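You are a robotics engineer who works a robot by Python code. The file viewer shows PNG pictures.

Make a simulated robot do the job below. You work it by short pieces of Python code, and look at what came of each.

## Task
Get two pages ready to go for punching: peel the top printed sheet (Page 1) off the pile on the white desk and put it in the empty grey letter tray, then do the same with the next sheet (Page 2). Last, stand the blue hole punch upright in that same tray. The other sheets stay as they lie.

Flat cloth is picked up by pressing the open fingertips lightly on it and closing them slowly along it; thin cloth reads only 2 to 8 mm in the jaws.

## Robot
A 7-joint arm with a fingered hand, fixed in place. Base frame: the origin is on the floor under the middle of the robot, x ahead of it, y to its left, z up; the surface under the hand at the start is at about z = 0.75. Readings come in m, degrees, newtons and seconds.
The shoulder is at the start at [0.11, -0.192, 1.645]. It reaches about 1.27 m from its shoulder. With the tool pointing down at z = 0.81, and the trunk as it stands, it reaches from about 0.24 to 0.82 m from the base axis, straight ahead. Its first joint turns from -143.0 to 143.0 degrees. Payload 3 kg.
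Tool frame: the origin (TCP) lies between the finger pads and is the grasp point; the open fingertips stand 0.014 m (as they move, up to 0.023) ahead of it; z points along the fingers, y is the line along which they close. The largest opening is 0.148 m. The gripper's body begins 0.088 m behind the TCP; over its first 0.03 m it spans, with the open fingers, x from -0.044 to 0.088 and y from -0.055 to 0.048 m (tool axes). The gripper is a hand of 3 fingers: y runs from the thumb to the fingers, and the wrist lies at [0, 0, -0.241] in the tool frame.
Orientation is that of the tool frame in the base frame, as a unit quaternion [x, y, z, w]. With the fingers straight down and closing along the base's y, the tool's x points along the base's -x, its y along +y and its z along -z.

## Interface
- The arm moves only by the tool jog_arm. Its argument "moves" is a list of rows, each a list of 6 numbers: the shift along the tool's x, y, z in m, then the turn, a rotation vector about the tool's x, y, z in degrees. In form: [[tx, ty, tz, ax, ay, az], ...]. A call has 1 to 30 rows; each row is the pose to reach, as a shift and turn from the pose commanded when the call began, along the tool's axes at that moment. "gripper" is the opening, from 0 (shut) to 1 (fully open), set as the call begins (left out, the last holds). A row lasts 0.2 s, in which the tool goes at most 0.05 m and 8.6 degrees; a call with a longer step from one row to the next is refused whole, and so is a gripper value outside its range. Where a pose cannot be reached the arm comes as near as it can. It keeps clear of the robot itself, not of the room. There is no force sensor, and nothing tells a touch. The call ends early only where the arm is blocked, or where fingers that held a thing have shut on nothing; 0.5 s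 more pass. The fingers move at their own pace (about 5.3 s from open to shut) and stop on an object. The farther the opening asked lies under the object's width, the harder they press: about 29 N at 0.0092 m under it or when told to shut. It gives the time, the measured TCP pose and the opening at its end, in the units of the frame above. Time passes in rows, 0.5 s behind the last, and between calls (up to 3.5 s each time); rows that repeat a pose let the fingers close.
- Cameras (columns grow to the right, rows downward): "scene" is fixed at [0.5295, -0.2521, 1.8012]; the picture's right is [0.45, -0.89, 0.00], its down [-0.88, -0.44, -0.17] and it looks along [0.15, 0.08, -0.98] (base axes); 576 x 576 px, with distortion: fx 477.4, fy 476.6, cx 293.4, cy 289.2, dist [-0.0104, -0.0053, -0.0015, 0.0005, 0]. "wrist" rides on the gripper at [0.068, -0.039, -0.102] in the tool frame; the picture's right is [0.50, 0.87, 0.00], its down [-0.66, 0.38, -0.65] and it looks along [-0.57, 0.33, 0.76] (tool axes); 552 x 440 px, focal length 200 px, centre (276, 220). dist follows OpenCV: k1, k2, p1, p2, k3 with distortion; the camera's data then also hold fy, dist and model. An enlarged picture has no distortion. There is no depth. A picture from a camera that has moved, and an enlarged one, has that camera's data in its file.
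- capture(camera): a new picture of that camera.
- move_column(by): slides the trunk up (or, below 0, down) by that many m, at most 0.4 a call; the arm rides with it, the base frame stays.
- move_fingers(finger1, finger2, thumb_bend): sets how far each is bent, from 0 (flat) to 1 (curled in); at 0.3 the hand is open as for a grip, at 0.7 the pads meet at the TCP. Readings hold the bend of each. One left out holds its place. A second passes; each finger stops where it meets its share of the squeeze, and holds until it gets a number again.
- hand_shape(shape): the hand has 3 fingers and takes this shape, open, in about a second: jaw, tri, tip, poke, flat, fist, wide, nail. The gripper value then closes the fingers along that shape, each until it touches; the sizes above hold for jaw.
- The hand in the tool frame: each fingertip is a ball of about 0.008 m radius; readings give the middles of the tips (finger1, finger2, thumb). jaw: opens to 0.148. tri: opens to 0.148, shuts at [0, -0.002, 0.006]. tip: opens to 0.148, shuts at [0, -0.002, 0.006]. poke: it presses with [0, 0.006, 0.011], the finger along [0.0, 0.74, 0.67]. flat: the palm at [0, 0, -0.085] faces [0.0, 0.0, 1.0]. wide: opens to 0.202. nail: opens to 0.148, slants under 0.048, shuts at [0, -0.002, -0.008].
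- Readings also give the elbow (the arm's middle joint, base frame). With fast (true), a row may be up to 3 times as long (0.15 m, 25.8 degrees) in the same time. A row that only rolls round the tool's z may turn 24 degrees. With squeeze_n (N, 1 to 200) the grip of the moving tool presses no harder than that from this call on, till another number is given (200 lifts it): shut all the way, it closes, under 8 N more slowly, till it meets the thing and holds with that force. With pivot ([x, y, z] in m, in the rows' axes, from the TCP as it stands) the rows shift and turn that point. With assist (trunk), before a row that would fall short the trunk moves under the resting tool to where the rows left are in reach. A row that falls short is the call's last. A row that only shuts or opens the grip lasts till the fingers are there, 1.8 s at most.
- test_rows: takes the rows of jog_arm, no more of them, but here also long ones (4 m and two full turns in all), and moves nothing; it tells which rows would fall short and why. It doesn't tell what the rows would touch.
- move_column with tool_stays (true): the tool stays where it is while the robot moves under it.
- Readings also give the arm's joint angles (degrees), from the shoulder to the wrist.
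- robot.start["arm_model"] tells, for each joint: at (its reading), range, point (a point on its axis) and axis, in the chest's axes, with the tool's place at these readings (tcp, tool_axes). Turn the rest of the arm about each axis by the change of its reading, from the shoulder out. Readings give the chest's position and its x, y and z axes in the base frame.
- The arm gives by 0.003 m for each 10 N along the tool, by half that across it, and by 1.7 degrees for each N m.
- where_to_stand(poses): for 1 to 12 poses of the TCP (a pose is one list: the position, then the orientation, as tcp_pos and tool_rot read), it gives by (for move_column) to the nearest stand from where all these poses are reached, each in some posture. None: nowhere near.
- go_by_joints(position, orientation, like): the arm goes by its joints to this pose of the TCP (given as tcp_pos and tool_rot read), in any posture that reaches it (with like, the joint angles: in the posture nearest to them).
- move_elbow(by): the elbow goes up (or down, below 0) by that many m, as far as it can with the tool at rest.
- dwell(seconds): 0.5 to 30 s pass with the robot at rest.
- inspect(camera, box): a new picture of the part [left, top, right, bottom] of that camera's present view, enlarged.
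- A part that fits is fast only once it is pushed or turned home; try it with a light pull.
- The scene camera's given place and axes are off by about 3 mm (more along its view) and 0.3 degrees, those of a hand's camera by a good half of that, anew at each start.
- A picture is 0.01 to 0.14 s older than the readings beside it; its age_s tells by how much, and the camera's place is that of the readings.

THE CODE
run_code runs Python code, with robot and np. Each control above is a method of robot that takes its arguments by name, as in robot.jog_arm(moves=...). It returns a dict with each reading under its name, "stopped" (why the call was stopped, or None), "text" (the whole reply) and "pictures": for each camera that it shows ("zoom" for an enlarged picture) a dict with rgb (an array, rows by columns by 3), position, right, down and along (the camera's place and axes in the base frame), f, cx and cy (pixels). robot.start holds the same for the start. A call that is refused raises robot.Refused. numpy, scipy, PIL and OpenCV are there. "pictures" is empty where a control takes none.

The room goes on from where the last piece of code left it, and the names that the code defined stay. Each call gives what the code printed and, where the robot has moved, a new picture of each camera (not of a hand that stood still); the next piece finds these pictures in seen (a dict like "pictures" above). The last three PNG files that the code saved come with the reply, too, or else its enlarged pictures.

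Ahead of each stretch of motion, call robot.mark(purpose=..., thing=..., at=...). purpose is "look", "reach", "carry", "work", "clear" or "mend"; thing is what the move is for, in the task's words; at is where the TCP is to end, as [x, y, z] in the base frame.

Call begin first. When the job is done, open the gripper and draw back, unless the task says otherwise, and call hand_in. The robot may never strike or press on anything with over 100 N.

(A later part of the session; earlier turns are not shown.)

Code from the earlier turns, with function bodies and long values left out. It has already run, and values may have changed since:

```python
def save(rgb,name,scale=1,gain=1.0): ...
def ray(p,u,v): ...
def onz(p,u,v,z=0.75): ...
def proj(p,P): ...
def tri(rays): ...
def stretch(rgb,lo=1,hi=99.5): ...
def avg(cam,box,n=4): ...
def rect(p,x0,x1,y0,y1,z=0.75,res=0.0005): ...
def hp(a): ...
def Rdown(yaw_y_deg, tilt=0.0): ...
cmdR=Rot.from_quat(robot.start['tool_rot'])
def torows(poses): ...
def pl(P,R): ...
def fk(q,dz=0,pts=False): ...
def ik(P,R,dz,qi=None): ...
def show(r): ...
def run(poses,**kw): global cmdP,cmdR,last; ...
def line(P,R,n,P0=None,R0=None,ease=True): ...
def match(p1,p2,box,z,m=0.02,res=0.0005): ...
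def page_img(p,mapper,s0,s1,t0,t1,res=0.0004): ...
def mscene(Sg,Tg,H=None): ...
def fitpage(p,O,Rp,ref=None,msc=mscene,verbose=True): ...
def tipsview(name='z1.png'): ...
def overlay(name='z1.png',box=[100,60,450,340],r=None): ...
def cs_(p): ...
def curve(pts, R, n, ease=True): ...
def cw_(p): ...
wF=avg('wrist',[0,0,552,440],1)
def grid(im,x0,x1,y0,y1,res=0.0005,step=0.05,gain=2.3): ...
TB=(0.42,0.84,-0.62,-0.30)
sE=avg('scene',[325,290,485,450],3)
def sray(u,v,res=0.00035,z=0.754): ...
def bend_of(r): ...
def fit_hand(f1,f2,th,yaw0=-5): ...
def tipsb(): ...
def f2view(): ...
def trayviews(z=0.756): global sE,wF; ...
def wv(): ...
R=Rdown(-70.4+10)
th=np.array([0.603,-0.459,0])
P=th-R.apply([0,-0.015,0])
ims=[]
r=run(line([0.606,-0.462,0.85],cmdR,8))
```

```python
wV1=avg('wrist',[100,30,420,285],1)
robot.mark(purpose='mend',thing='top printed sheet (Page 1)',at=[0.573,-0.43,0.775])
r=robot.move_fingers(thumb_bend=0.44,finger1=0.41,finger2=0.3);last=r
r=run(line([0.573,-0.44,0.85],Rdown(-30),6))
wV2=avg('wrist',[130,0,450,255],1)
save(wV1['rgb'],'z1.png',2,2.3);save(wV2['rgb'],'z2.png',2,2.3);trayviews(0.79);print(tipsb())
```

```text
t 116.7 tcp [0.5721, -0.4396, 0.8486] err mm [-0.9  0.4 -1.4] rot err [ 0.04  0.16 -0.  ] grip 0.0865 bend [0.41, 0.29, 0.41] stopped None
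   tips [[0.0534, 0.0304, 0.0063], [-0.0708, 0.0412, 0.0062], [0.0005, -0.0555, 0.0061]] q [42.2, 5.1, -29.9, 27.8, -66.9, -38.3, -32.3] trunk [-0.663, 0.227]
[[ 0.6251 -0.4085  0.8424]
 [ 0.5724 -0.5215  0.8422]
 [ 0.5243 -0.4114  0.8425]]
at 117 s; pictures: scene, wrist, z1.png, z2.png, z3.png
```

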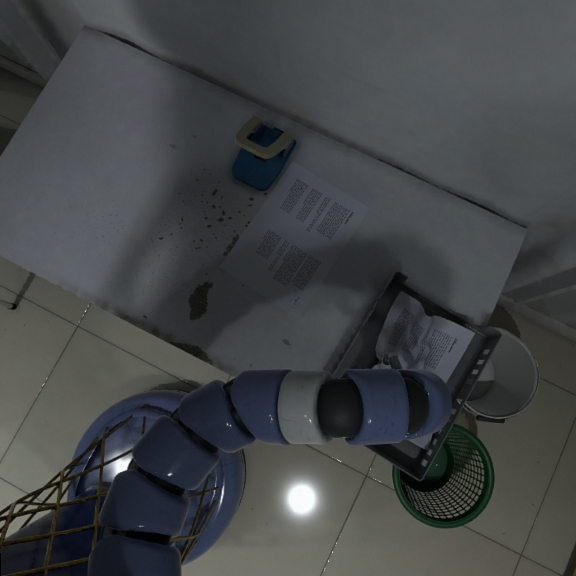

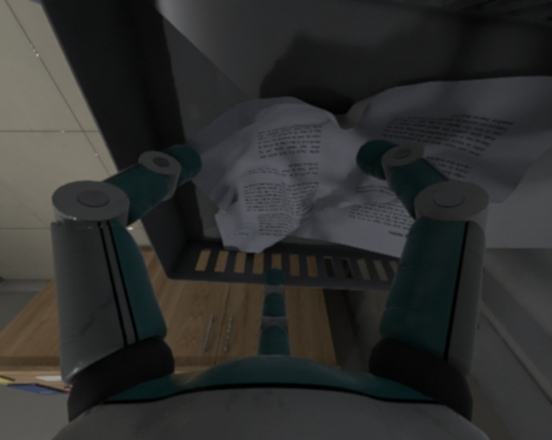

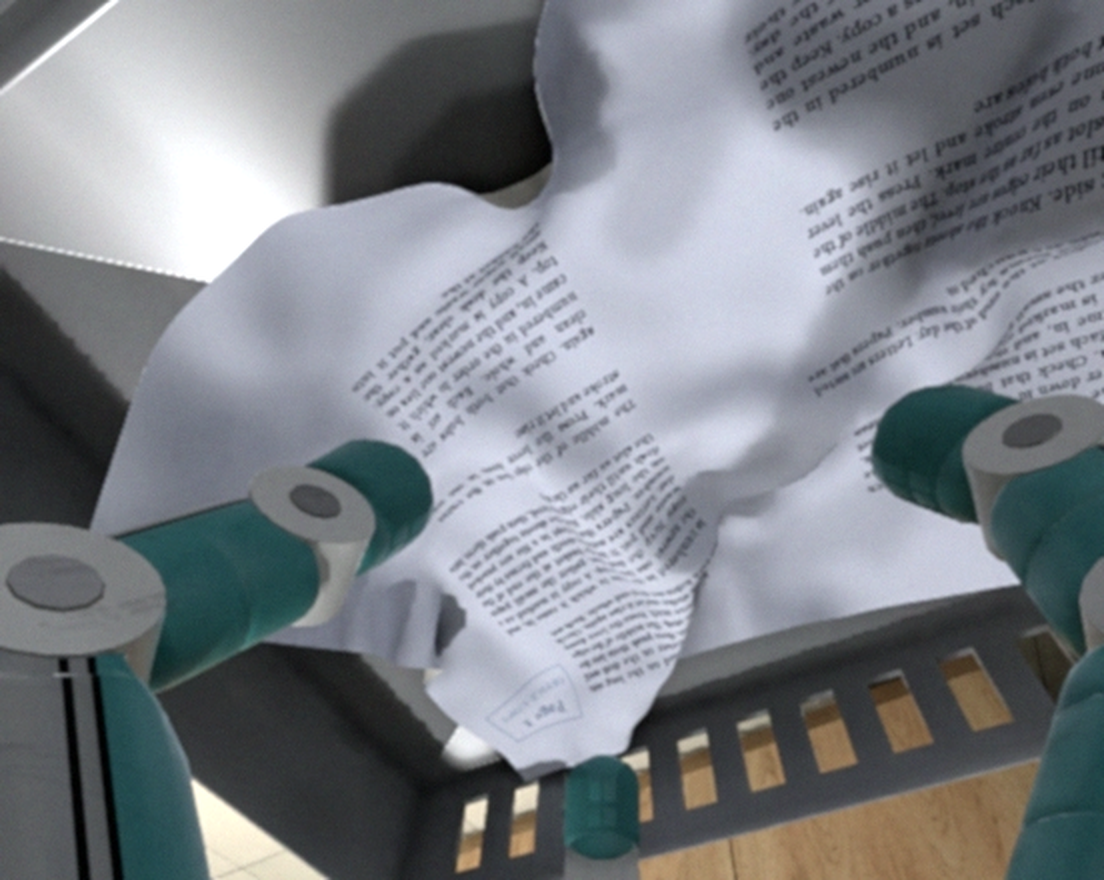

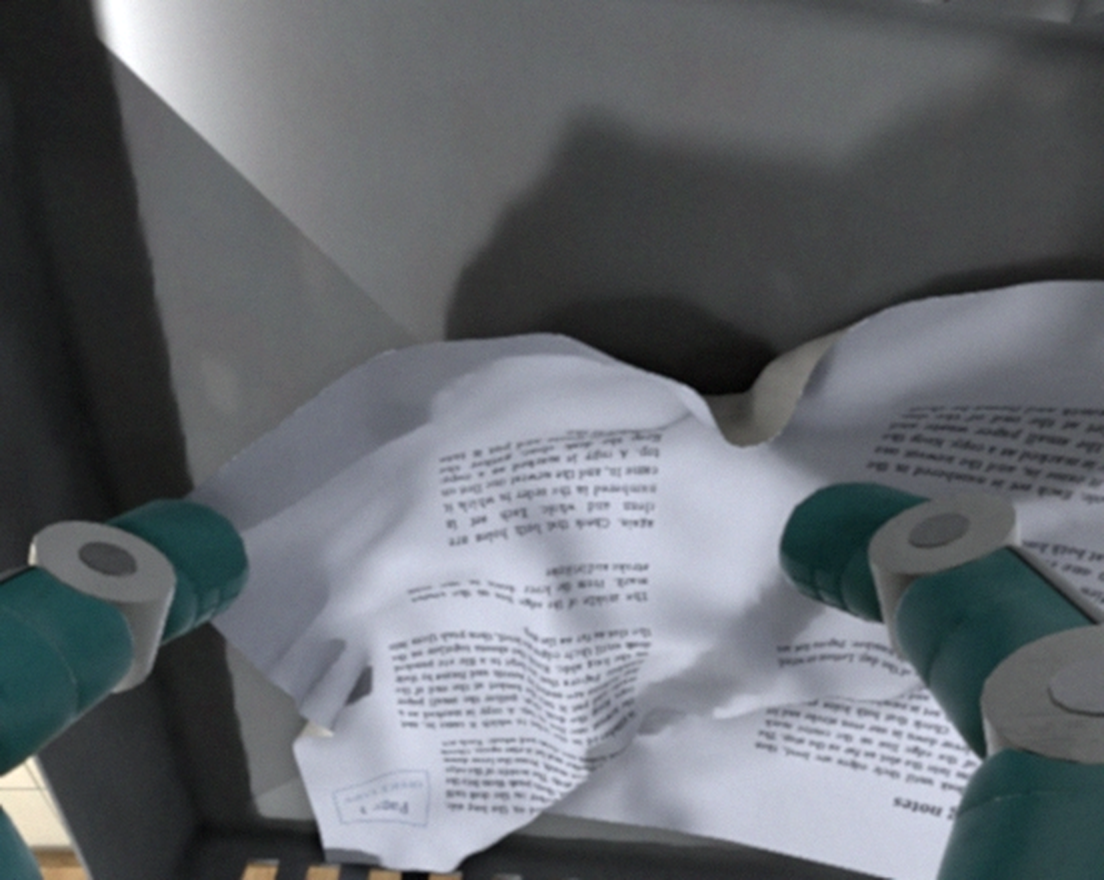

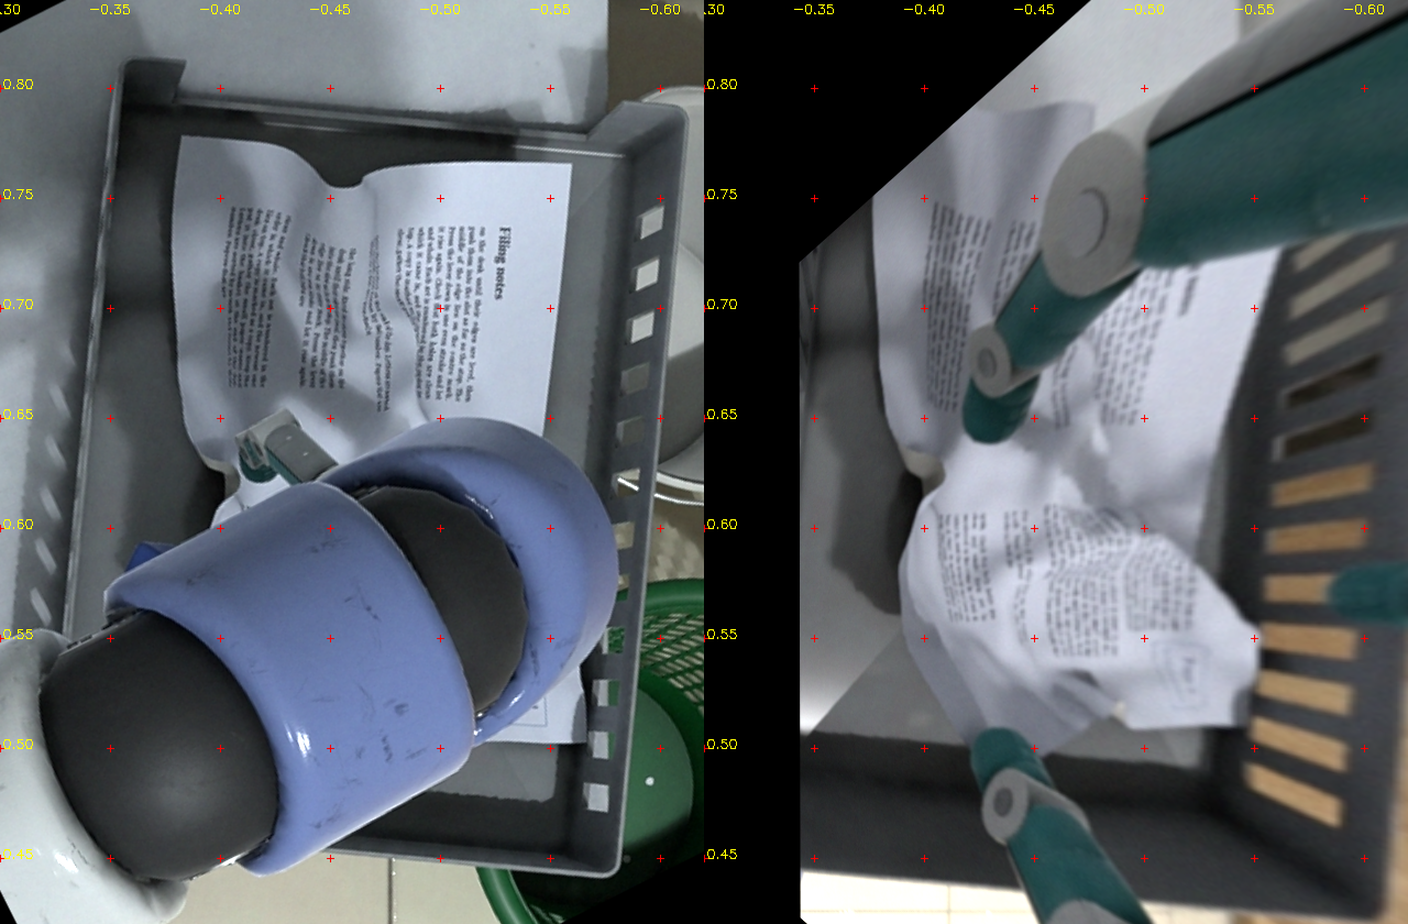

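```python
for n,a_,b_ in [('into',(352,388),(440,460)),('are',(424,452),(450,542)),('Keep',(546,240),(660,438)),('again',(592,330),(654,525)),('The',(635,402),(647,598)),('Z',(530,205),(745,446)),('wrinkle',(440,667),(332,734)),('NR',(525,780),(327,862)),('ridge end',(622,753),(452,871)),('side',(590,690),(447,810)),('edge1',(435,182),(552,334)),('edge2',(285,218),(388,352)),('centre',(437,497),(407,592)),('sorted',(815,393),(779,662))]:
    P,e=tri([ray(cw_(wV1),a_[0]/2,a_[1]/2),ray(cw_(wV2),b_[0]/2,b_[1]/2)]);print(n,P,round(e[0]*1000,1))
# the left edge of the flap: two silhouettes
e1=np.array([(435,182),(360,199),(285,218),(207,282),(160,338),(125,425),(92,525)]);e2=np.array([(690,388),(552,334),(470,340),(388,352),(320,392),(250,445),(188,497),(100,555),(30,580)])
E2=np.concatenate([np.linspace(e2[i],e2[i+1],30) for i in range(len(e2)-1)])
for a_ in e1:
    o=[tri([ray(cw_(wV1),*(a_/2)),ray(cw_(wV2),*(b_/2))]) for b_ in E2];i=int(np.argmin([k[1][0] for k in o]));print(a_,E2[i].round(),o[i][0],round(o[i][1][0]*1000,1))
```

```text
into [ 0.557  -0.4172  0.7741] 0.5
are [ 0.5578 -0.4415  0.766 ] 0.5
Keep [ 0.6141 -0.417   0.7554] 0.8
again [ 0.6143 -0.4386  0.7614] 0.4
The [ 0.6151 -0.4599  0.7629] 0.5
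Z [ 0.6218 -0.4058  0.801 ] 0.7
wrinkle [ 0.5179 -0.5004  0.7768] 0.5
NR [ 0.5035 -0.5702  0.77  ] 0.4
ridge end [ 0.5534 -0.5615  0.7829] 0.5
side [ 0.5522 -0.5407  0.7701] 0.9
edge1 [ 0.5881 -0.3965  0.7194] 3.8
edge2 [ 0.5518 -0.3893  0.7513] 12.4
centre [ 0.5439 -0.4605  0.7532] 3.0
sorted [ 0.6578 -0.4796  0.7675] 0.2
[435 182] [690. 388.] [ 0.6089 -0.3948  0.8009] 1.1
[360 199] [690. 388.] [ 0.6031 -0.3903  0.8234] 0.5
[285 218] [690. 388.] [ 0.5987 -0.3871  0.8406] 0.0
[207 282] [484. 339.] [ 0.569  -0.3852  0.8154] 0.0
[160 338] [394. 351.] [ 0.5535 -0.3871  0.815 ] 0.0
[125 425] [303. 405.] [ 0.538  -0.3942  0.8207] 0.1
[ 92 525] [207. 481.] [ 0.522  -0.4038  0.83  ] 0.1
at 117 s; pictures: none, as the robot has not moved
```

```python
x=fit_hand((0.660,-0.379),(0.590,-0.505),(0.536,-0.389),yaw0=-30);print(x)
r=robot.move_fingers(finger1=bend_of(min(.082,x[3])),finger2=bend_of(min(.082,x[4])),thumb_bend=bend_of(min(.082,x[5])));last=r;show(r)
R=Rdown(x[2]);ims=[]
path=line([x[0]+0.007,x[1]-0.022,0.842],R,5)
path+=line([x[0]+0.006,x[1]-0.02,0.812],R,3,P0=path[-1][0],R0=R)
path+=line([x[0]+0.002,x[1]-0.008,0.792],R,4,P0=path[-1][0],R0=R)
r=run(path);ims.append(wv())
save(ims[0],'z1.png',2);trayviews(0.775);print(tipsb())
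```

```text
[  0.5898  -0.4198 -29.8344   0.0812   0.0852   0.062 ]
t 118.1 tcp [0.5721, -0.4393, 0.8486] err mm [-0.9  0.7 -1.4] rot err [ 0.04  0.16 -0.1 ] grip 0.1109 bend [0.3, 0.29, 0.37] stopped None
   tips [[0.0716, 0.0409, 0.0058], [-0.0708, 0.0412, 0.0062], [-0.0002, -0.0636, 0.0061]] q [42.1, 5.1, -29.9, 27.8, -66.8, -38.3, -32.4] trunk [-0.663, 0.227]
t 121.1 tcp [0.5901, -0.4274, 0.7924] err mm [-1.7  0.4  0.4] rot err [0.04 0.16 0.06] grip 0.1101 bend [0.3, 0.29, 0.37] stopped None
   tips [[0.0716, 0.0409, 0.0058], [-0.0708, 0.0412, 0.0062], [0.0005, -0.0623, 0.0058]] q [48.1, 3.9, -30.5, 24.7, -62.8, -35.3, -26.2] trunk [-0.663, 0.227]
[[ 0.6613 -0.3857  0.7868]
 [ 0.5905 -0.5093  0.786 ]
 [ 0.5363 -0.3959  0.7866]]
at 122 s; pictures: scene, wrist, z1.png, z3.png
```

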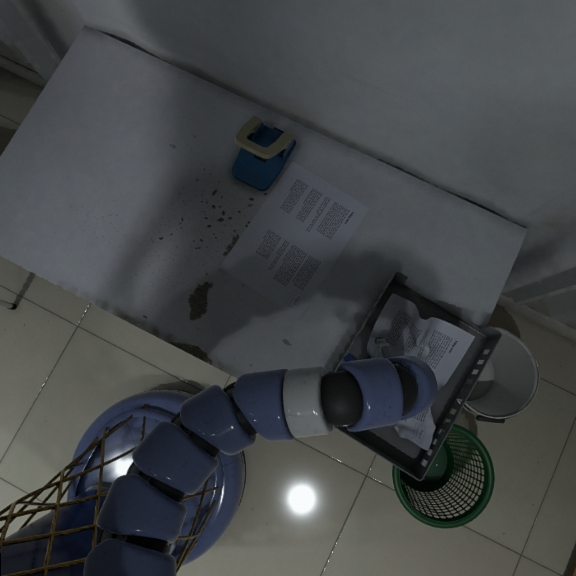

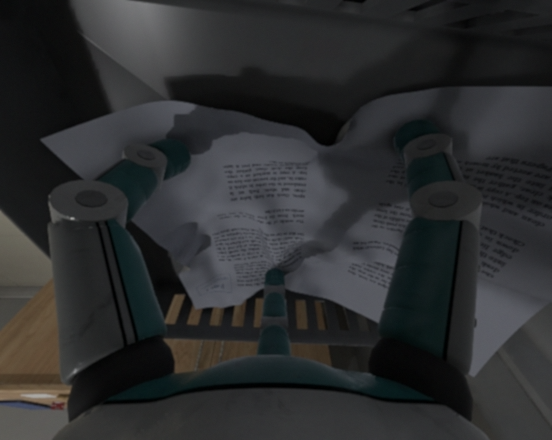

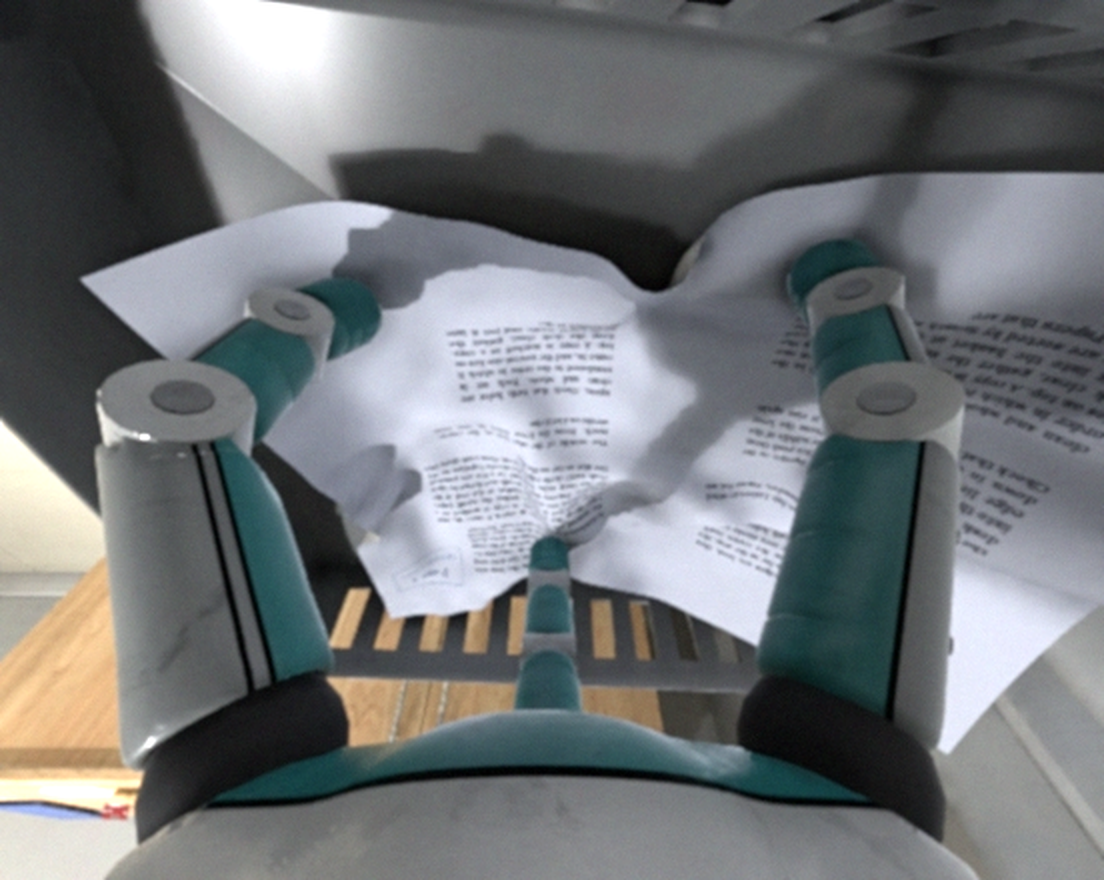

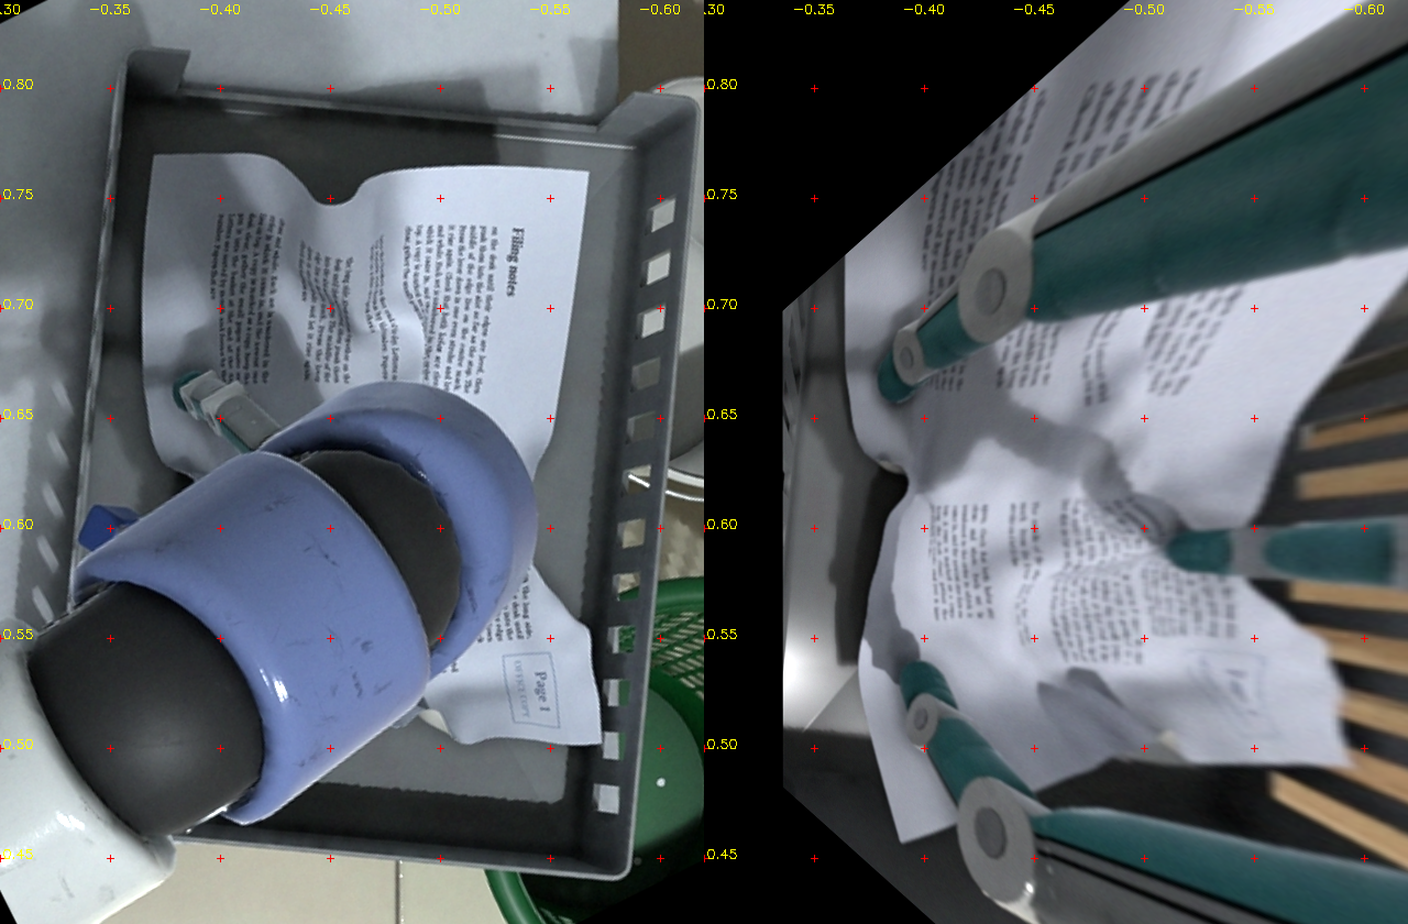

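```python
ims=[]
r=run(line([x[0]-0.002,x[1]+0.002,0.768],R,5));ims.append(wv())
sX=avg('scene',[295,255,525,485],1);save(grid(rect(cs_(sX),*TB,0.76),*TB),'z2.png')
r=run(line([x[0]+0.005,x[1]-0.005,0.845],R,6));ims.append(wv())
wV1=avg('wrist',[130,0,552,336],1)
save(np.hstack(ims),'z1.png',1.5);trayviews(0.77);print(tipsb())
```

```text
t 123.0 tcp [0.5887, -0.417, 0.7691] err mm [0.9 0.8 1.1] rot err [ 0.16 -0.04  0.16] grip 0.1101 bend [0.3, 0.28, 0.37] stopped None
   tips [[0.0716, 0.0409, 0.0058], [-0.0722, 0.0424, 0.0064], [0.0005, -0.0623, 0.0058]] q [48.7, 3.2, -30.2, 24.2, -61.7, -34.2, -24.9] trunk [-0.663, 0.227]
t 125.1 tcp [0.5961, -0.4242, 0.8449] err mm [ 1.3  0.6 -0.1] rot err [0.1  0.06 0.01] grip 0.1102 bend [0.3, 0.29, 0.37] stopped None
   tips [[0.0716, 0.0409, 0.0058], [-0.0723, 0.0408, 0.0066], [0.0005, -0.0623, 0.0058]] q [42.5, 5.3, -30.8, 26.6, -66.9, -37.7, -28.3] trunk [-0.663, 0.227]
[[ 0.6672 -0.3824  0.8391]
 [ 0.5955 -0.5072  0.8382]
 [ 0.5423 -0.3928  0.8392]]
at 125 s; pictures: scene, wrist, z2.png, z1.png, z3.png
```

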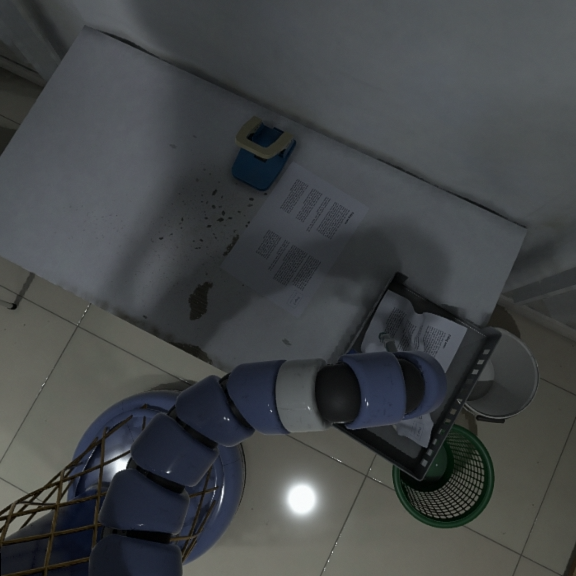

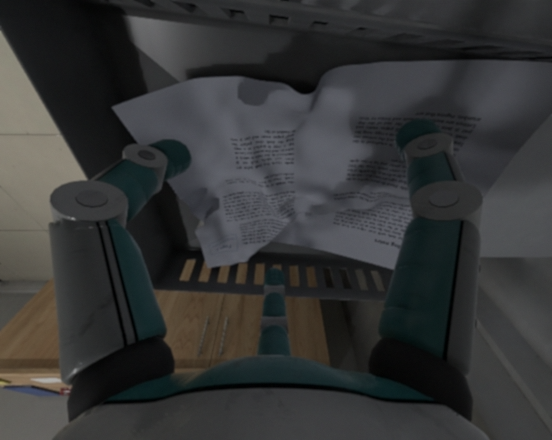

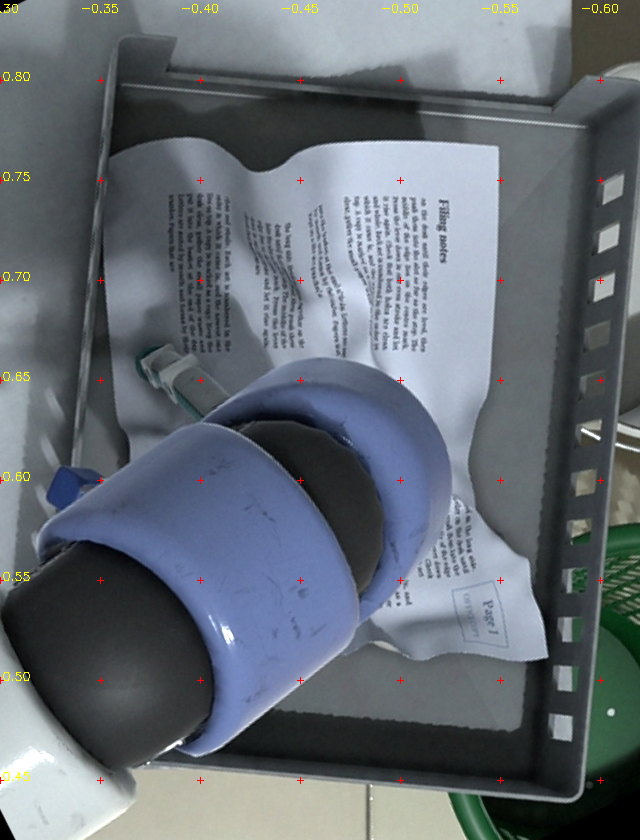

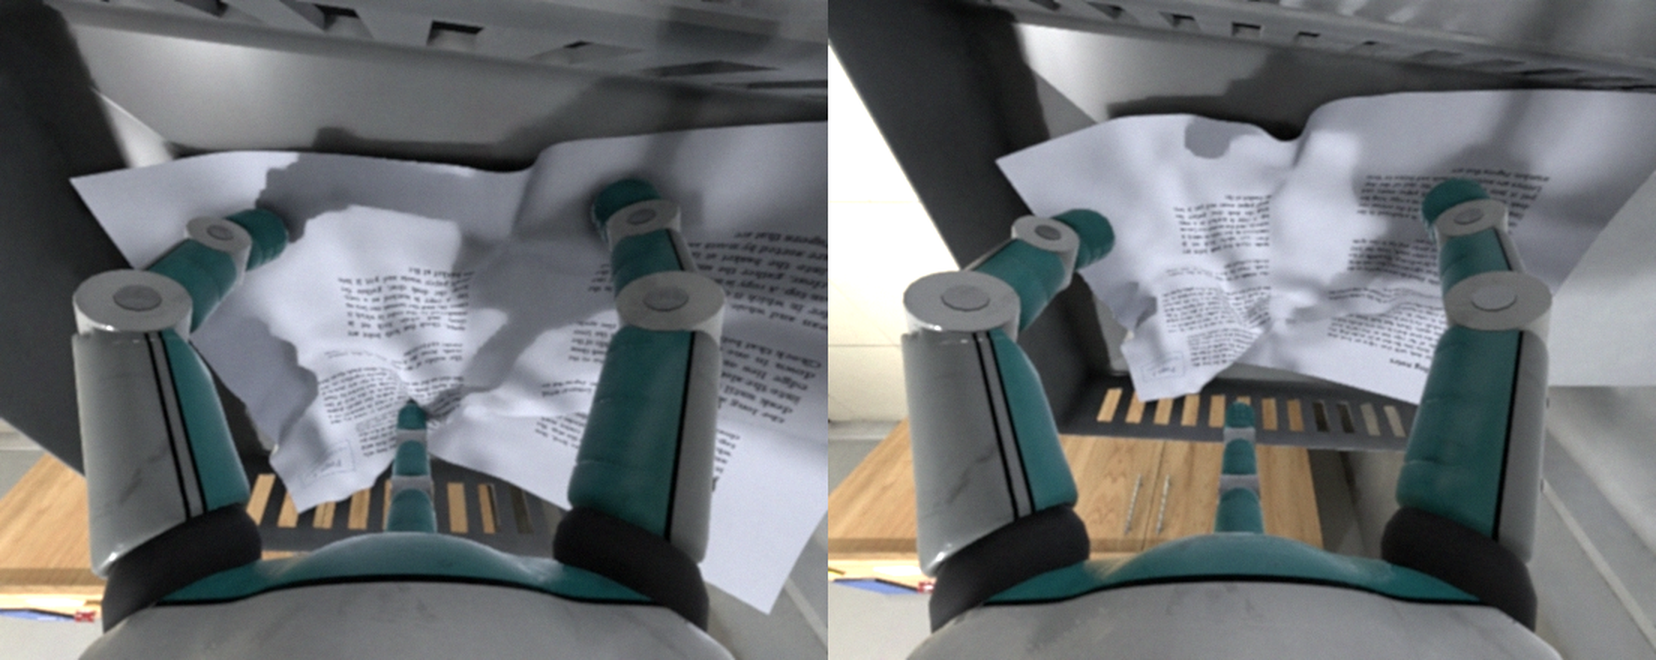

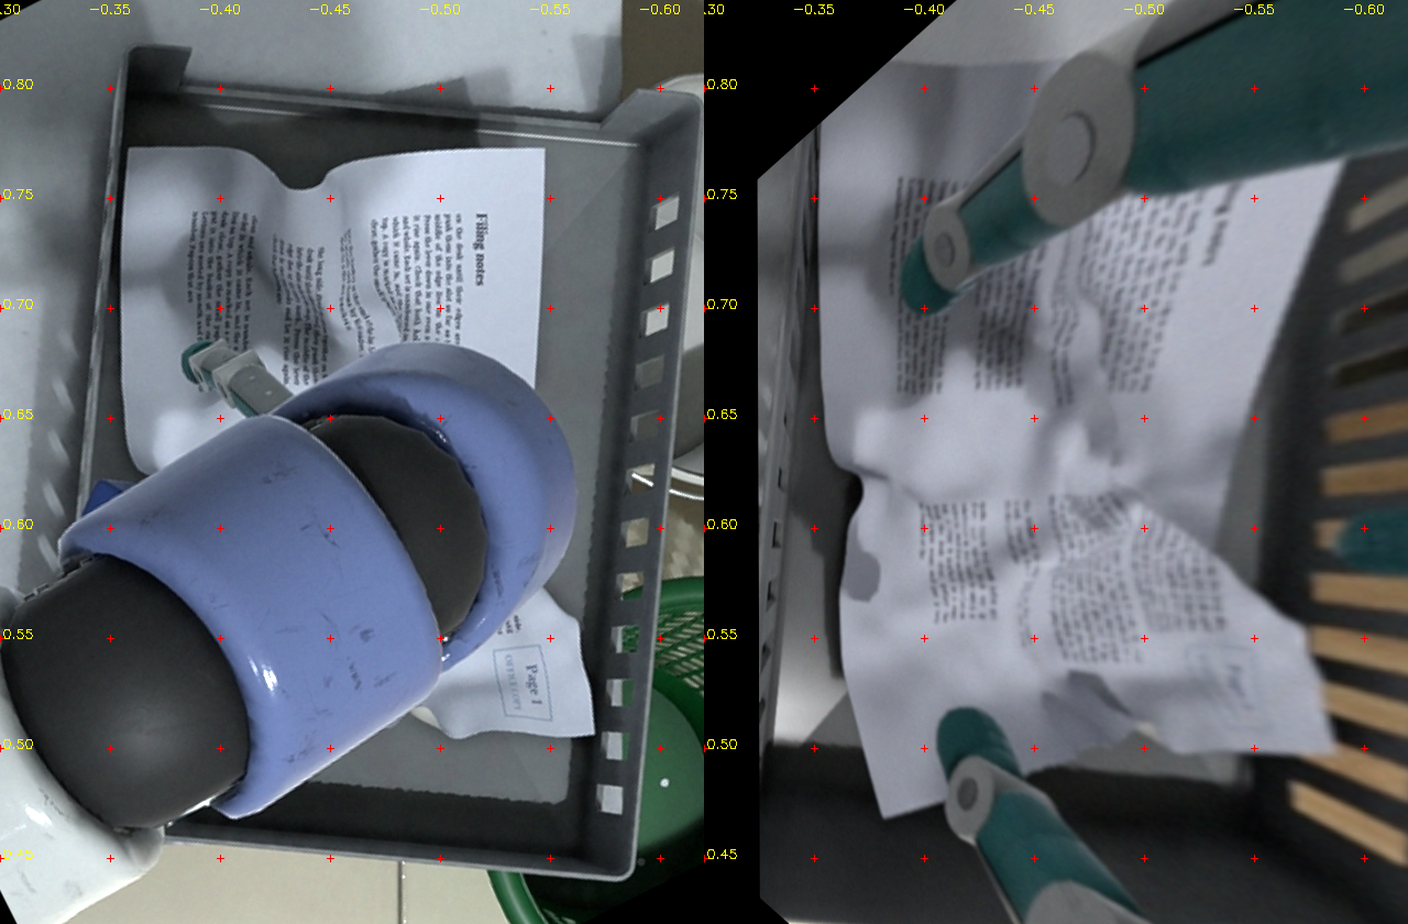

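```python
save(wV1['rgb'],'z1.png',2,2.3)
def sray2(u,v,z): 
    P=np.array([TB[1]-v/1.1*0.0005,TB[3]-u/1.1*0.0005,z]);o=cs_(sE)['position'];d=P-o;return o,d/np.linalg.norm(d)
def wray2(u,v,z):
    P=np.array([TB[1]-v/1.1*0.0005,TB[3]-(u-704)/1.1*0.0005,z]);o=cw_(wF)['position'];d=P-o;return o,d/np.linalg.norm(d)
print('notes',tri([sray2(478,286,.77),wray2(1209,266,.77)]))
print('number',tri([sray2(163,211,.77),wray2(900,178,.77)]))
print('NR',tri([sray2(594,737,.77),wray2(1335,752,.77)]))
print('ridge end',tri([sray2(578,617,.77),wray2(1305,622,.77)]))
for u,v in [(300,188),(545,149),(128,148)]:
    o,d=sray2(u,v,.77)
    print([(z,proj(cw_(wF),o+d*(z-o[2])/d[2]).round()) for z in (0.77,0.79,0.81,0.83)])
```

```text
notes (array([ 0.7074, -0.5129,  0.7861]), [0.0004243572047690313, 0.0004243572047689098])
number (array([ 0.7381, -0.3774,  0.7932]), [0.00604301746493748, 0.006043017464937549])
NR (array([ 0.5059, -0.5658,  0.785 ]), [0.0007616817732880315, 0.0007616817732879972])
ridge end (array([ 0.5593, -0.5597,  0.7803]), [0.0002059979142312673, 0.00020599791423103202])
[(0.77, array([442., 173.])), (0.79, array([453., 180.])), (0.81, array([467., 189.])), (0.83, array([485., 200.]))]
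[(0.77, array([409., 250.])), (0.79, array([416., 259.])), (0.81, array([423., 270.])), (0.83, array([432., 283.]))]
[(0.77, array([528.,  71.])), (0.79, array([553.,  70.])), (0.81, array([587.,  68.])), (0.83, array([632.,  66.]))]
at 125 s; pictures: z1.png
```

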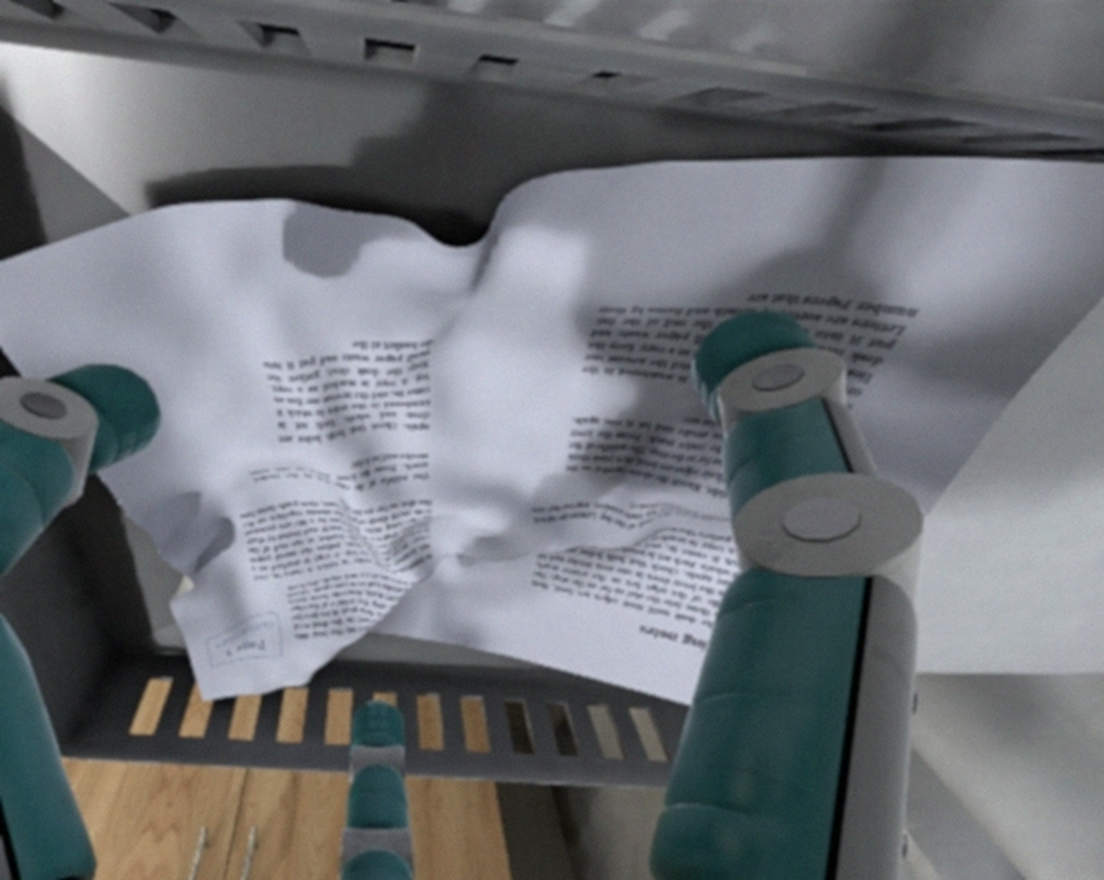

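```python
R=Rdown(-42);P=np.array([0.678,-0.461,0.768])
robot.mark(purpose='mend',thing='top printed sheet (Page 1)',at=list(map(float,P)))
path=curve([[0.62,-0.44,0.86],P+[-0.022,0.005,0.085]],R,5)
path+=line(P+[-0.018,0.004,0.045],R,3,P0=path[-1][0],R0=R,ease=False)
path+=line(P+[-0.006,0.001,0.018],R,3,P0=path[-1][0],R0=R,ease=False)
r=run(path);save(wv(),'z1.png',2);trayviews(0.77);print(tipsb())
```

```text
t 127.7 tcp [0.6716, -0.4593, 0.7859] err mm [-0.4  0.7 -0.1] rot err [ 0.21  0.09 -0.31] grip 0.1102 bend [0.3, 0.29, 0.37] stopped None
   tips [[0.0716, 0.0409, 0.0058], [-0.0723, 0.0408, 0.0066], [0.0005, -0.0623, 0.0058]] q [59.0, 7.5, -29.5, 17.8, -54.0, -34.0, -0.8] trunk [-0.663, 0.227]
[[ 0.7498 -0.433   0.7801]
 [ 0.654  -0.5404  0.779 ]
 [ 0.6254 -0.4175  0.7803]]
at 128 s; pictures: scene, wrist, z1.png, z3.png
```

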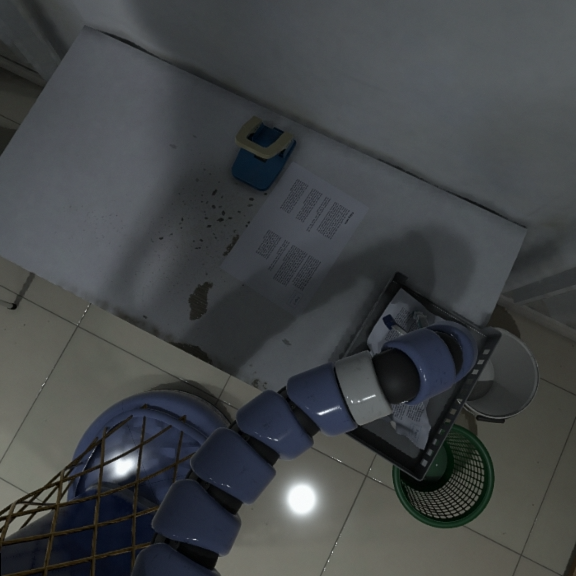

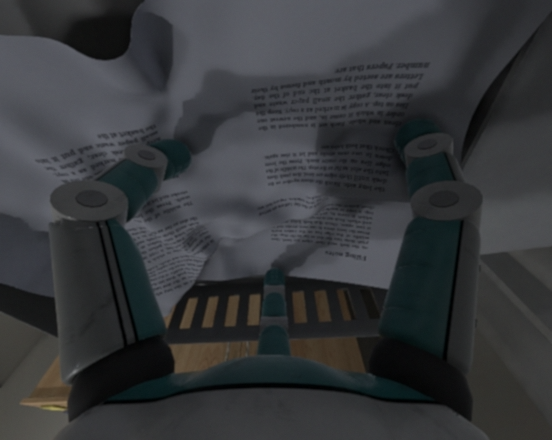

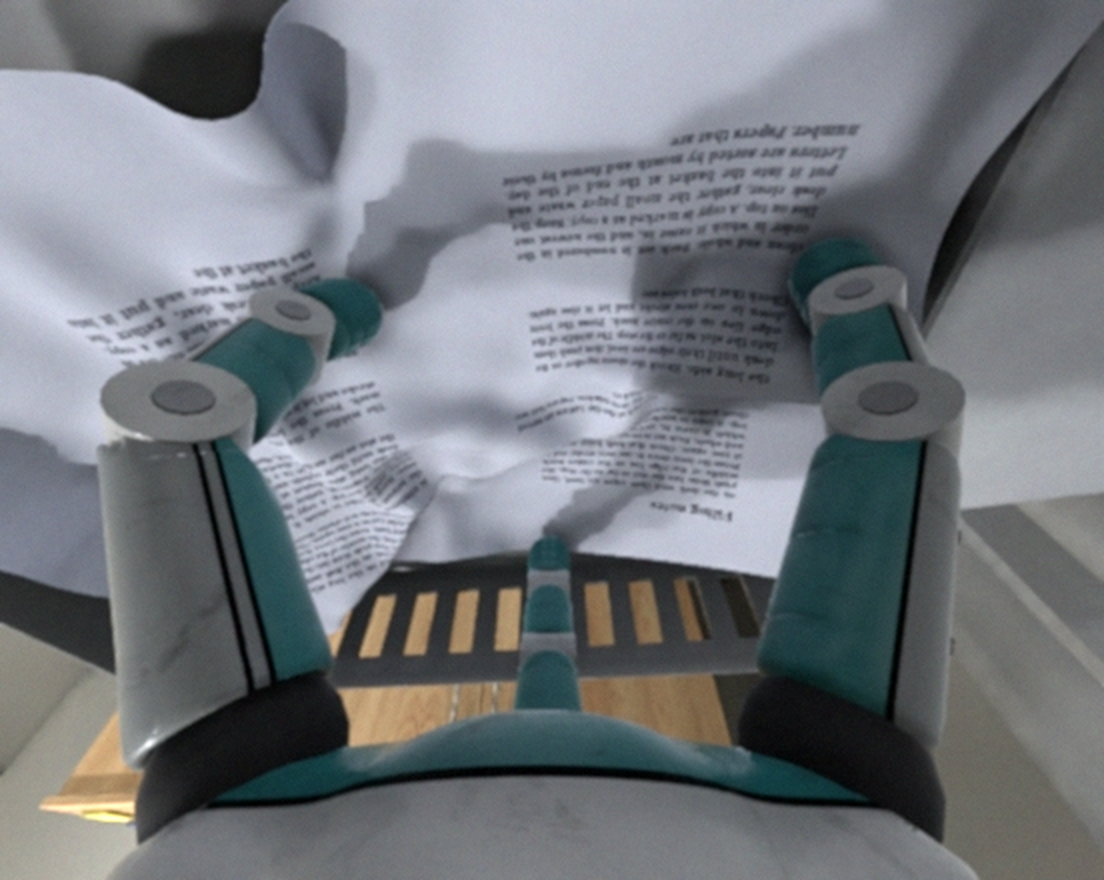

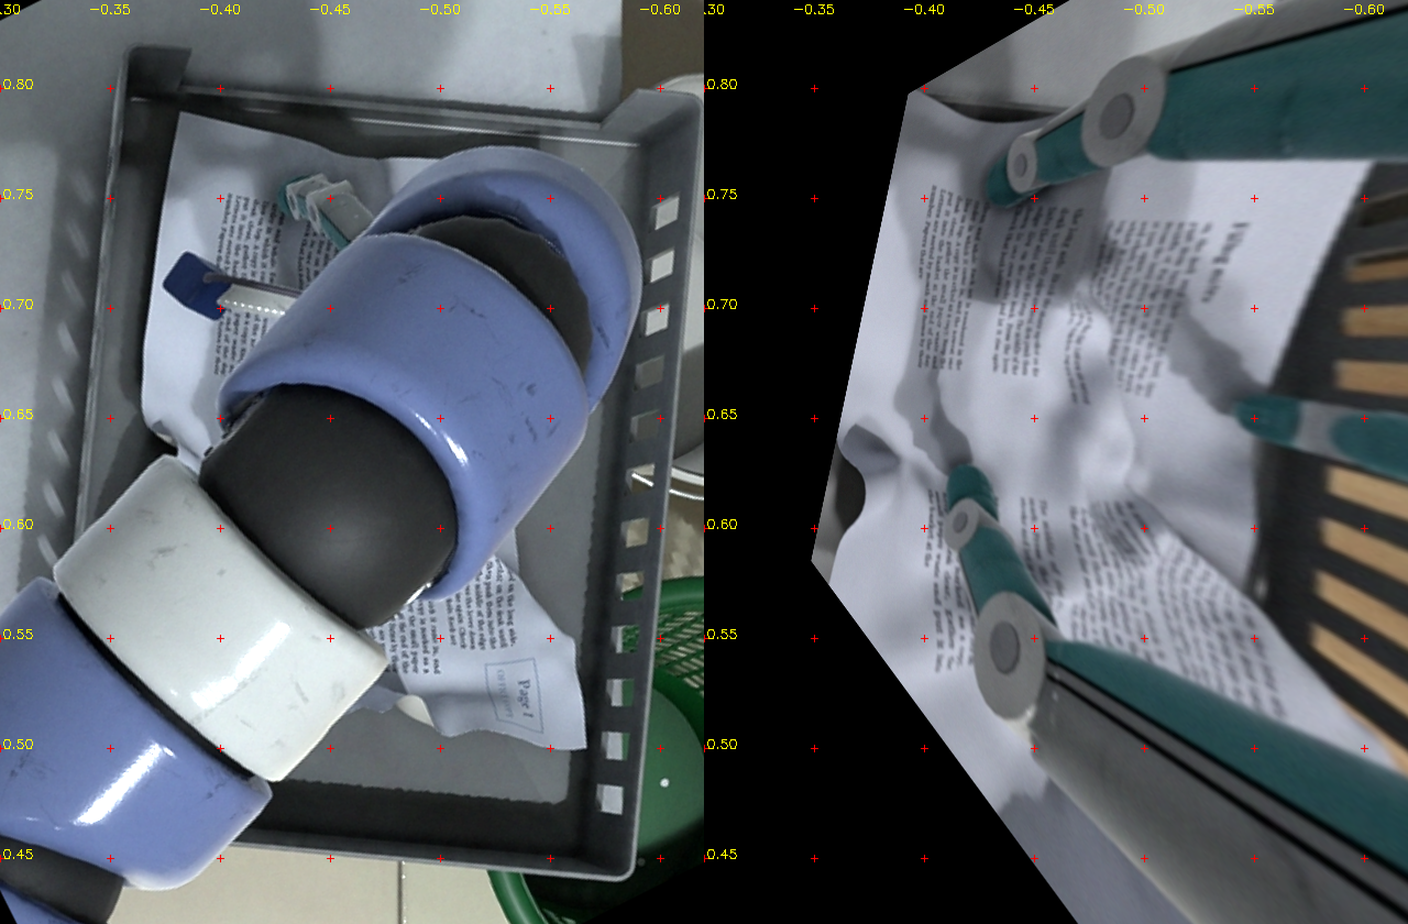

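```python
path=line(P+[-0.004,0,0],R,3)
path+=[path[-1]]
path+=line(P+[-0.005,0,0.085],R,5,P0=path[-1][0],R0=R)
path+=line([0.595,-0.46,0.865],Rdown(-62),6,P0=path[-1][0],R0=R)
r=run(path)
wV1=avg('wrist',[100,0,520,335],1);save(wV1['rgb'],'z1.png',2,2.3);trayviews(0.78);print(tipsb())
```

```text
t 131.9 tcp [0.5945, -0.4596, 0.8649] err mm [-0.5  0.4 -0.1] rot err [ 0.08  0.14 -0.02] grip 0.1099 bend [0.3, 0.29, 0.37] stopped None
   tips [[0.0716, 0.0409, 0.0058], [-0.0723, 0.0408, 0.0066], [0.0005, -0.0623, 0.0058]] q [46.5, 6.3, -30.8, 26.2, -66.7, -38.4, 1.3] trunk [-0.663, 0.227]
[[ 0.6769 -0.4621  0.8592]
 [ 0.5498 -0.5296  0.8581]
 [ 0.5657 -0.4044  0.8592]]
at 132 s; pictures: scene, wrist, z1.png, z3.png
```

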